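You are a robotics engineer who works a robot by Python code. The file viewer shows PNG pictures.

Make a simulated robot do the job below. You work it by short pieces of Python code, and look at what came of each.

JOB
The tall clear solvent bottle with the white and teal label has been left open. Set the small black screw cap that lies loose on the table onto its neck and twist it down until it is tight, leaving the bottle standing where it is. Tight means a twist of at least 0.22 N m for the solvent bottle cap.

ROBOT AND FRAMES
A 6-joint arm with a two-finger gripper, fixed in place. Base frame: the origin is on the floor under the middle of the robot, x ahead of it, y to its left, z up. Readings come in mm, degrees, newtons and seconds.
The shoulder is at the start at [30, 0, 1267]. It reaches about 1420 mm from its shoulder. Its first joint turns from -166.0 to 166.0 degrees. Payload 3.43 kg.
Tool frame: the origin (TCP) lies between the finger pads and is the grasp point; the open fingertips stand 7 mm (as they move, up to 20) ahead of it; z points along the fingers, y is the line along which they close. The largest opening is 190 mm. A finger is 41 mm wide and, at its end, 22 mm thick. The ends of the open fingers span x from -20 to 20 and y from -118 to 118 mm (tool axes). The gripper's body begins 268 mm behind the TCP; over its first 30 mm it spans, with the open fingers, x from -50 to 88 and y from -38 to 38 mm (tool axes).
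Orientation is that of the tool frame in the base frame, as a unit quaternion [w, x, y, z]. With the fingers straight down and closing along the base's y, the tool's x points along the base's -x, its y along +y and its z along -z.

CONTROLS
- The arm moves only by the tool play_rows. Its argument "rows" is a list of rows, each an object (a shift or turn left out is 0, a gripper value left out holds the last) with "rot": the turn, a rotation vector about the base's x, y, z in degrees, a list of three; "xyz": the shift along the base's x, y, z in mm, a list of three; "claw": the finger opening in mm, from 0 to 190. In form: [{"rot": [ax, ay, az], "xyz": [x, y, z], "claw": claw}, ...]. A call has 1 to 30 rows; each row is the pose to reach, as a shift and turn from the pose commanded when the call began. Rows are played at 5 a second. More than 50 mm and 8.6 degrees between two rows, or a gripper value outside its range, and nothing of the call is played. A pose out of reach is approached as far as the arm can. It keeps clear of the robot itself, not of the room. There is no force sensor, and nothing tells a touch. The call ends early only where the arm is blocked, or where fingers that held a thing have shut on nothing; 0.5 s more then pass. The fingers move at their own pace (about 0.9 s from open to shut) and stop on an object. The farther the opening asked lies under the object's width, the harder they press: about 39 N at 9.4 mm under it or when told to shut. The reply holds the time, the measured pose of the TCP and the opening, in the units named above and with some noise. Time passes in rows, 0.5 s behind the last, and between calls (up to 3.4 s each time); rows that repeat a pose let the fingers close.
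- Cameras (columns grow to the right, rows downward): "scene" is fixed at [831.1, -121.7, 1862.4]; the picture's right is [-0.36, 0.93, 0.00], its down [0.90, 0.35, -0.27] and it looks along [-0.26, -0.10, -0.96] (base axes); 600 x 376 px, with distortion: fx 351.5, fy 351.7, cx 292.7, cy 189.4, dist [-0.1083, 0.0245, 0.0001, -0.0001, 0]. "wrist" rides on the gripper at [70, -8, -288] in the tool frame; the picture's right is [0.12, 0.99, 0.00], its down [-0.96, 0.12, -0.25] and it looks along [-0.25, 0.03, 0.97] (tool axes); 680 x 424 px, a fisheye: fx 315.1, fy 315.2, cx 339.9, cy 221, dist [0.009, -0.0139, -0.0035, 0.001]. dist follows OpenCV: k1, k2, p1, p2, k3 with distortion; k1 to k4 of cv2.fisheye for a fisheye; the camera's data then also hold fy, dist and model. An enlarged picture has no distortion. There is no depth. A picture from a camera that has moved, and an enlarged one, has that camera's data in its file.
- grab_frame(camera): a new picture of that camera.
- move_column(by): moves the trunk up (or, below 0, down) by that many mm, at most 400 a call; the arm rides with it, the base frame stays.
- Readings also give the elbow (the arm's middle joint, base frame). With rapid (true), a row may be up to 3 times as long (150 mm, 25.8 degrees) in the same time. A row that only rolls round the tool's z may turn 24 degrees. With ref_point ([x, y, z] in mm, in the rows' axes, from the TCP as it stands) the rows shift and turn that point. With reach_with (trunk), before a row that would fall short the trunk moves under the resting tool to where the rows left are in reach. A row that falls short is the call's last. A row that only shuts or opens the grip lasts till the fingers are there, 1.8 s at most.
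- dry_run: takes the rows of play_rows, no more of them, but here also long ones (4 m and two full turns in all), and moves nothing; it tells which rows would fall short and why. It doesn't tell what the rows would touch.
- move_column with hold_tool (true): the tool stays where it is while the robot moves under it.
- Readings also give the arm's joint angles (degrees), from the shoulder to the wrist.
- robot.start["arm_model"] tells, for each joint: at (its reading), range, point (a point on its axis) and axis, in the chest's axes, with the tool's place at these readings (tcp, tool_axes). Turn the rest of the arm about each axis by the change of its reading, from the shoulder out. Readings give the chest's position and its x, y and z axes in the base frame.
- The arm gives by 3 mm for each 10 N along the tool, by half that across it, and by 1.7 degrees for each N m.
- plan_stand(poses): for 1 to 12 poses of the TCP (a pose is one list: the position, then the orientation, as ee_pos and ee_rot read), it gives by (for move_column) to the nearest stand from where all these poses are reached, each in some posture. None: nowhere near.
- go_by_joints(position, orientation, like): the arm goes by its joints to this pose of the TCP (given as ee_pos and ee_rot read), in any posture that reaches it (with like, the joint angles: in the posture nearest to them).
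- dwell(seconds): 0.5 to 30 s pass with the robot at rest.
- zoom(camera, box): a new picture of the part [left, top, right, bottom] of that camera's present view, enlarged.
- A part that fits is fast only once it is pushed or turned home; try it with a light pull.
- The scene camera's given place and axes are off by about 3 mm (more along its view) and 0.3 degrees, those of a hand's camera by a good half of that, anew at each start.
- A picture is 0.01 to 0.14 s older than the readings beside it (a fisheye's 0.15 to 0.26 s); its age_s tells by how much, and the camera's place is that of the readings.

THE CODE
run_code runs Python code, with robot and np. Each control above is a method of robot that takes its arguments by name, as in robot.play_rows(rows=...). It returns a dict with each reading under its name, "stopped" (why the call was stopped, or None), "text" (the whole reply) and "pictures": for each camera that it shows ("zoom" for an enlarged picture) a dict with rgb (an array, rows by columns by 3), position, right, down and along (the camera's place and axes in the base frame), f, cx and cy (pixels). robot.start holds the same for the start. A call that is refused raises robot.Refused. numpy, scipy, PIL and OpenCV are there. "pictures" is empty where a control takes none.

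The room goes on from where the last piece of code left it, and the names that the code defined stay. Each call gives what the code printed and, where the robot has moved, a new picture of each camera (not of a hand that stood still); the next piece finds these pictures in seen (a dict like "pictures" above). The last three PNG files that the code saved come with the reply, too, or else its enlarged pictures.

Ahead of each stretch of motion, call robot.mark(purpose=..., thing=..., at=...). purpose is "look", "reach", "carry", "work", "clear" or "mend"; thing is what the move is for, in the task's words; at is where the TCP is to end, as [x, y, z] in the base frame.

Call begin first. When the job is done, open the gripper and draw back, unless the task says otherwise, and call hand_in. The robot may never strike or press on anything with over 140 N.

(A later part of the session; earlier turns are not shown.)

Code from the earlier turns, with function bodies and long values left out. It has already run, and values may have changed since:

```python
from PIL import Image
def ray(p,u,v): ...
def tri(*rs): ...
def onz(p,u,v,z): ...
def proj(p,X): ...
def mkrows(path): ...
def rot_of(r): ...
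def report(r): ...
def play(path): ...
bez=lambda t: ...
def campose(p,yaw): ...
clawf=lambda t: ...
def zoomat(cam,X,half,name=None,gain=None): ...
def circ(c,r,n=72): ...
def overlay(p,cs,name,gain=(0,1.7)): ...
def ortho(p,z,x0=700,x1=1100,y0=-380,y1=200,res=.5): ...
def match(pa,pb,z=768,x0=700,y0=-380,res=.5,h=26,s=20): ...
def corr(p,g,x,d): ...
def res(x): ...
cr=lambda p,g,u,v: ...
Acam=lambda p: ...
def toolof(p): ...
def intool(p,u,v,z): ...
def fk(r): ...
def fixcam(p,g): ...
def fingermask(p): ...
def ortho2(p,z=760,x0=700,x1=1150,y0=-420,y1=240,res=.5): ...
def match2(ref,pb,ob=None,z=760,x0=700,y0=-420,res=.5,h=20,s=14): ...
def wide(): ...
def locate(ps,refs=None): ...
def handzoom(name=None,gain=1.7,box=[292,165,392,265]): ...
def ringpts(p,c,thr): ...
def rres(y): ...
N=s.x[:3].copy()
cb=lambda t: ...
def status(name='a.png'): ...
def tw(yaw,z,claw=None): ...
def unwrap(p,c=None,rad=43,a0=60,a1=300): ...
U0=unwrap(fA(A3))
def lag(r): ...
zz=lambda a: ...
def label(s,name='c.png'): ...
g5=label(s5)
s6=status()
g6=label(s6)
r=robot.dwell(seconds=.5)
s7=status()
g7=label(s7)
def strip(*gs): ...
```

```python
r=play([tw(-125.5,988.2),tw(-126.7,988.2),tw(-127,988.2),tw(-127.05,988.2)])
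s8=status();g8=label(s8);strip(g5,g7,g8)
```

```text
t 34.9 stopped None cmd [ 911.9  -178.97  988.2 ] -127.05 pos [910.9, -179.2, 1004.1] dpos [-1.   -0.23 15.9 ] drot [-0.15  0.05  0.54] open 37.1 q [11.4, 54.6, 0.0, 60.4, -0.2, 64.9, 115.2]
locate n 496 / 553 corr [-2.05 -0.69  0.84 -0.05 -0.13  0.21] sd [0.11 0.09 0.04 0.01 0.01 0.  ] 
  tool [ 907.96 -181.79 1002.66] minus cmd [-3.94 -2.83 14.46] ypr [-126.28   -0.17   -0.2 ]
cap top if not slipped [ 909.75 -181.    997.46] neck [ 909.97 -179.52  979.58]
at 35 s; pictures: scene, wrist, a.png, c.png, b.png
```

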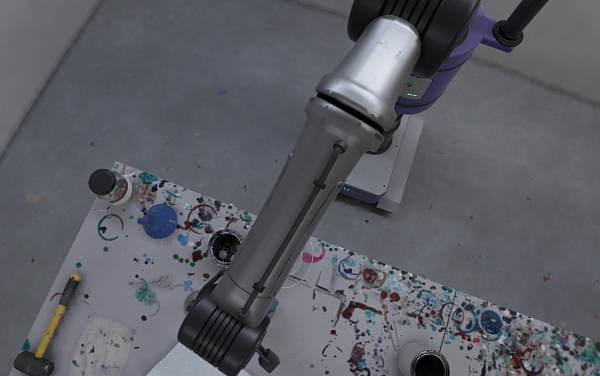

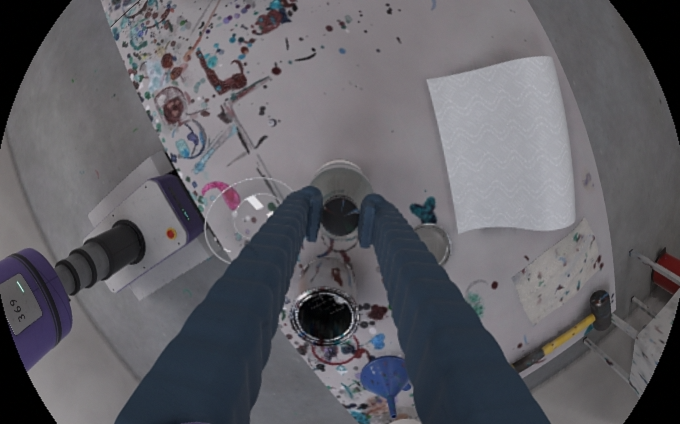

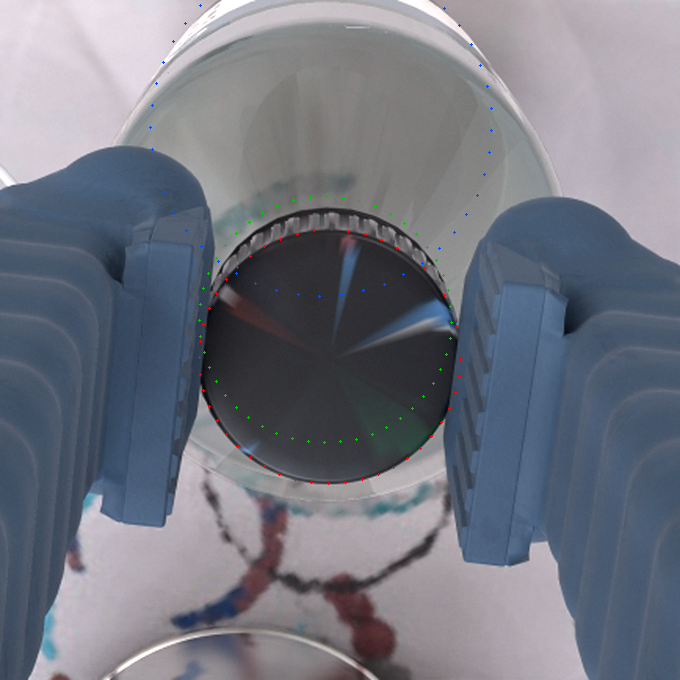

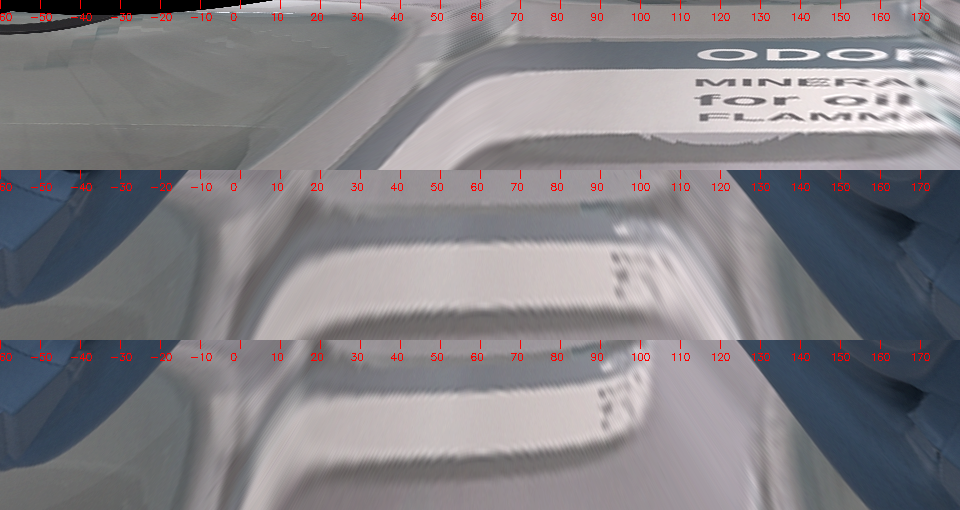

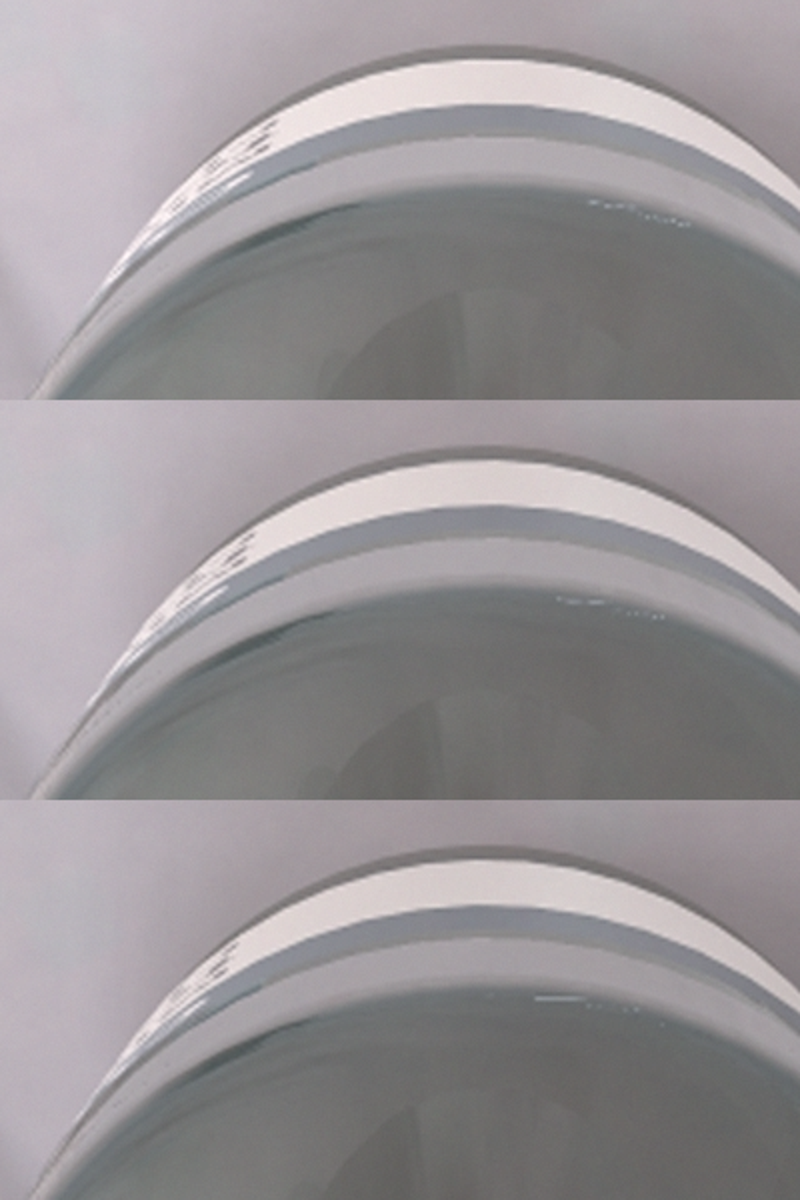

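```python
r=play([tw(a,988.2) for a in (-128.8,-130.6,-131.7,-132,-132.05)])
s9=status();g9=label(s9);strip(g7,g8,g9)
```

```text
t 36.0 stopped None cmd [ 911.97 -178.98  988.2 ] -132.05 pos [910.8, -179.2, 1004.1] dpos [-1.17 -0.22 15.9 ] drot [-0.21 -0.09  0.82] open 37.1 q [11.4, 54.7, 0.0, 60.3, -0.1, 65.1, 119.9]
locate n 498 / 552 corr [-1.99 -0.75 -0.22 -0.04 -0.11 -0.08] sd [0.1  0.08 0.04 0.01 0.01 0.  ] 
  tool [ 907.75 -181.61 1002.53] minus cmd [-4.22 -2.63 14.33] ypr [-131.38   -0.09   -0.11]
cap top if not slipped [ 909.6  -180.97  997.33] neck [ 909.97 -179.52  979.58]
at 36 s; pictures: scene, wrist, a.png, c.png, b.png
```

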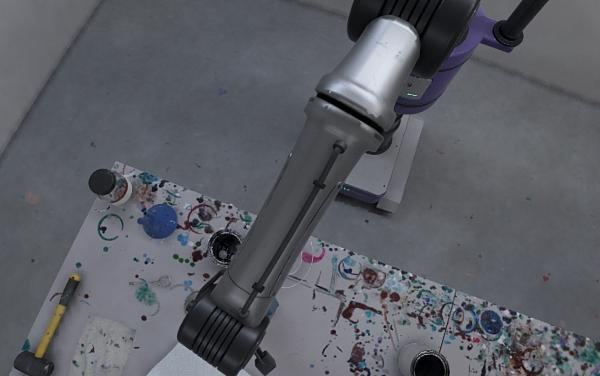

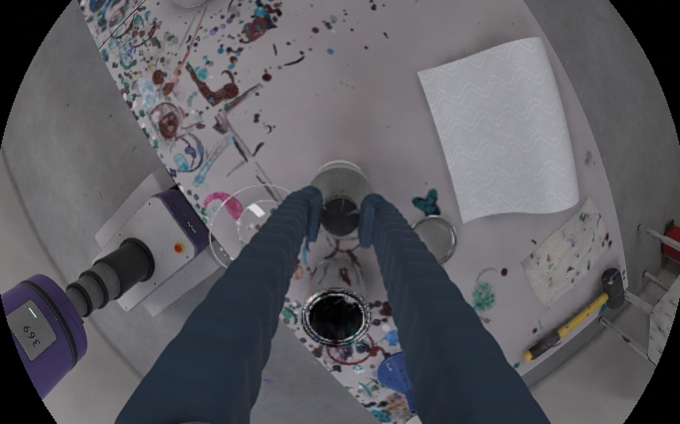

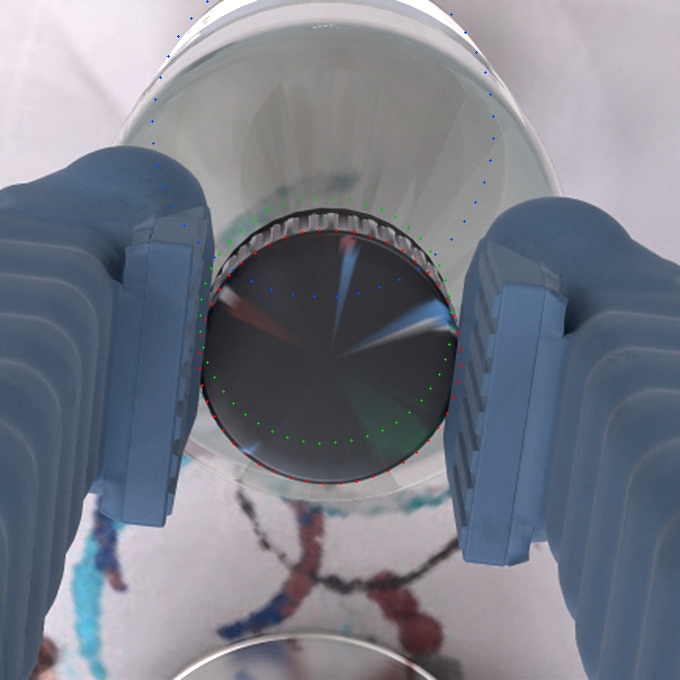

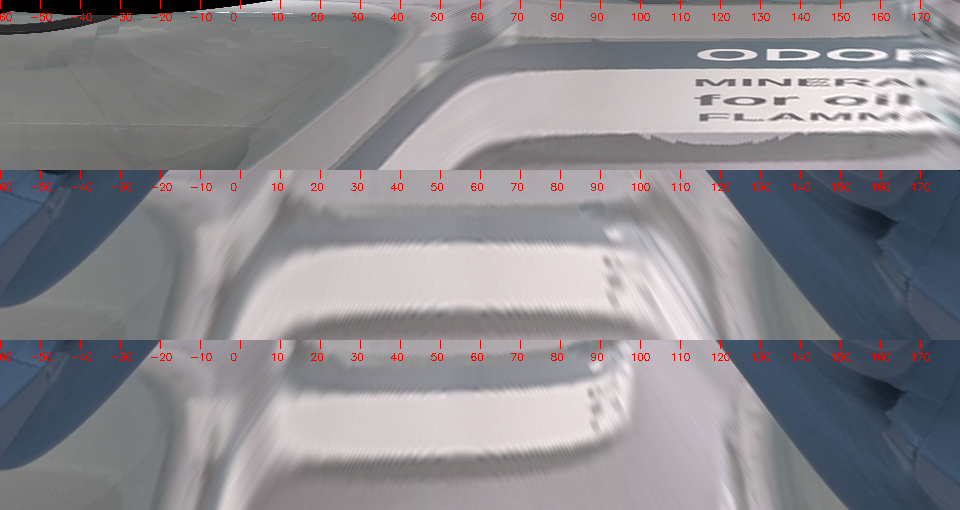

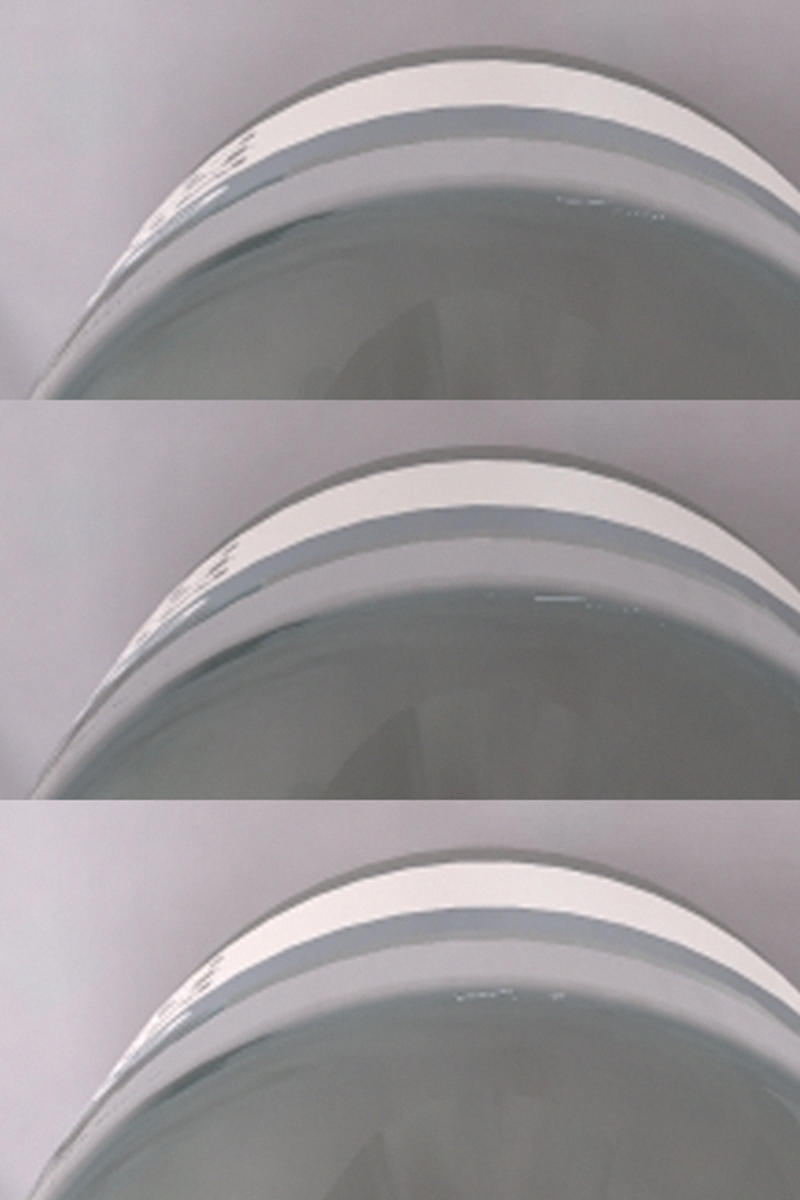

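```python
END=np.array([700,-210,1130.])
robot.mark(purpose='clear',thing='small black screw cap',at=END.tolist())
b=np.array([911.7,-179.8,1002.])
path=[([911.9,-179.2,992],-131.6,None),([911.8,-179.5,998],-131.3,None),(b,-131.3,None),(b,-131.3,80)]
r=play(path)
if r['opening']>50:
    K0=b;K1=b+[0,0,110];K2=END+[90,12,0]
    cb2=lambda t:(1-t)**3*K0+3*(1-t)**2*t*K1+3*(1-t)*t*t*K2+t**3*END
    u=np.linspace(0,1,13)[1:];ts=.25*u+.75*(3*u*u-2*u**3)
    r=play([(cb2(t),-131.3,80+40*t if t>.1 else 80) for t in ts])
    w=wide();fz=locate(w)
    J1=zoomat('wrist',[N[0],N[1],985],32,'a.png',(0,1.7))
    J2=zoomat('wrist',[N[0],N[1],880],70,'b.png',(0,1.5))
    Image.fromarray(np.vstack([U0,unwrap(fz(J2),c=[909.7,-181])])).save('c.png')
```

```text
t 37.3 stopped None cmd [ 911.7 -179.8 1002. ] -131.3 pos [912.1, -179.4, 1002.6] dpos [0.4 0.4 0.6] drot [ 0.    0.   -0.18] open 80.1 q [11.6, 54.3, 0.0, 60.7, 0.2, 64.8, 119.8]
t 40.2 stopped None cmd [ 700. -210. 1130.] -131.3 pos [698.2, -209.5, 1131.8] dpos [-1.8  0.5  1.8] drot [-0.15  0.06 -0.13] open 119.7 q [17.4, 28.8, 0.0, 94.0, 0.0, 57.1, 114.0]
locate n 559 / 599 corr [-4.02 -2.45 -1.38  0.05 -0.34 -0.15] sd [0.13 0.1  0.04 0.01 0.01 0.  ] 
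  tool [ 694.49 -212.63 1130.17] minus cmd [-5.51 -2.63  0.17] ypr [-131.53   -0.32    0.02]
a.png f 2427.5 X at [313.87 366.06]
b.png f 1121.6 X at [286.23 397.5 ]
at 40 s; pictures: scene, wrist, a.png, b.png, c.png
```

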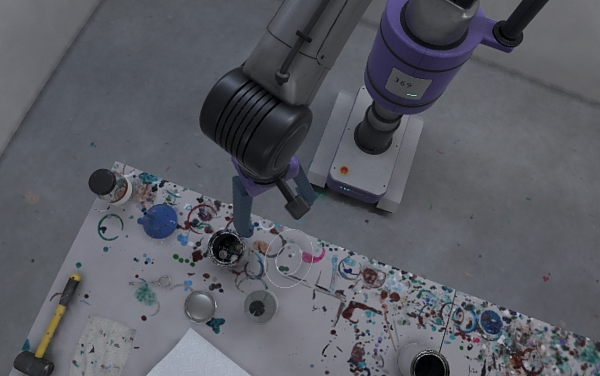

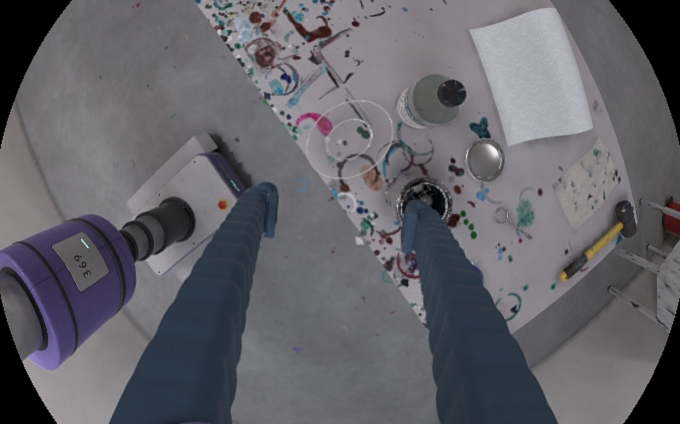

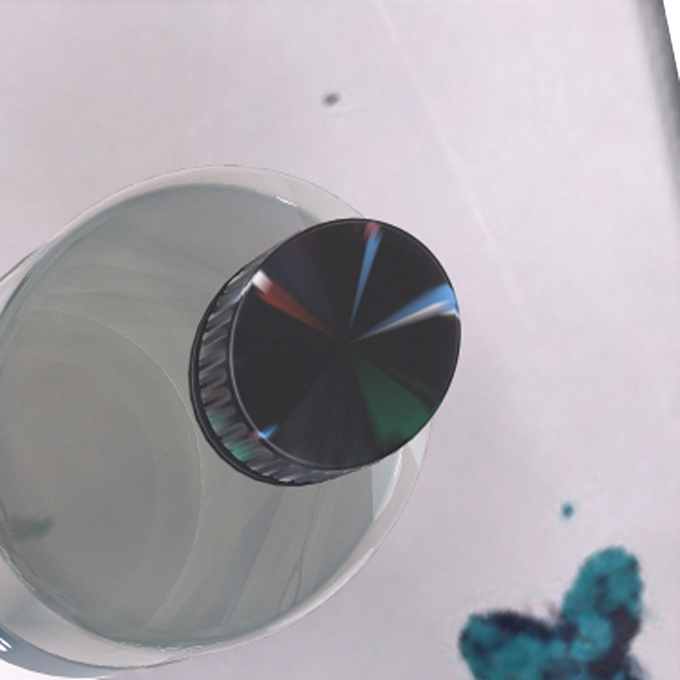

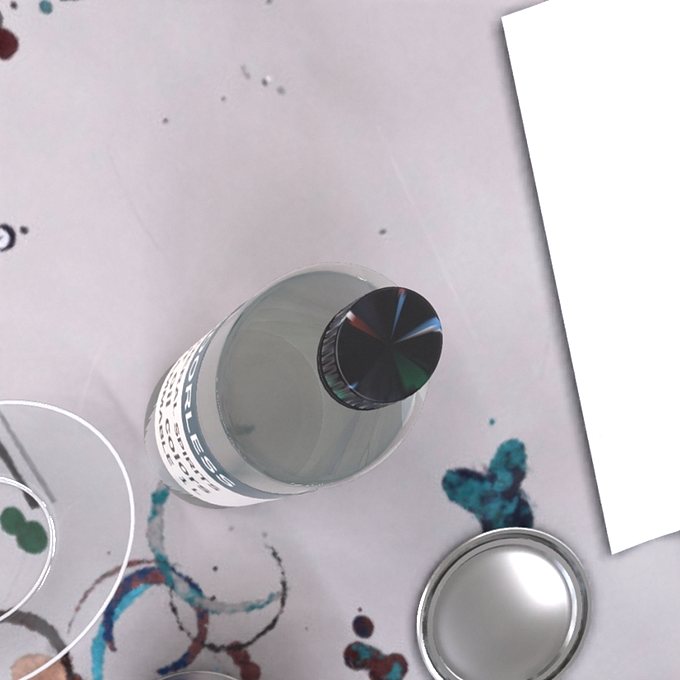

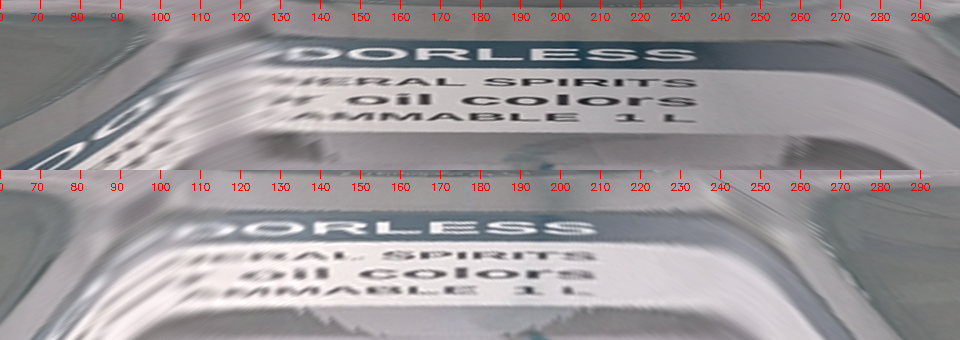

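Request:
hand_in()

```text
Handed in.
```

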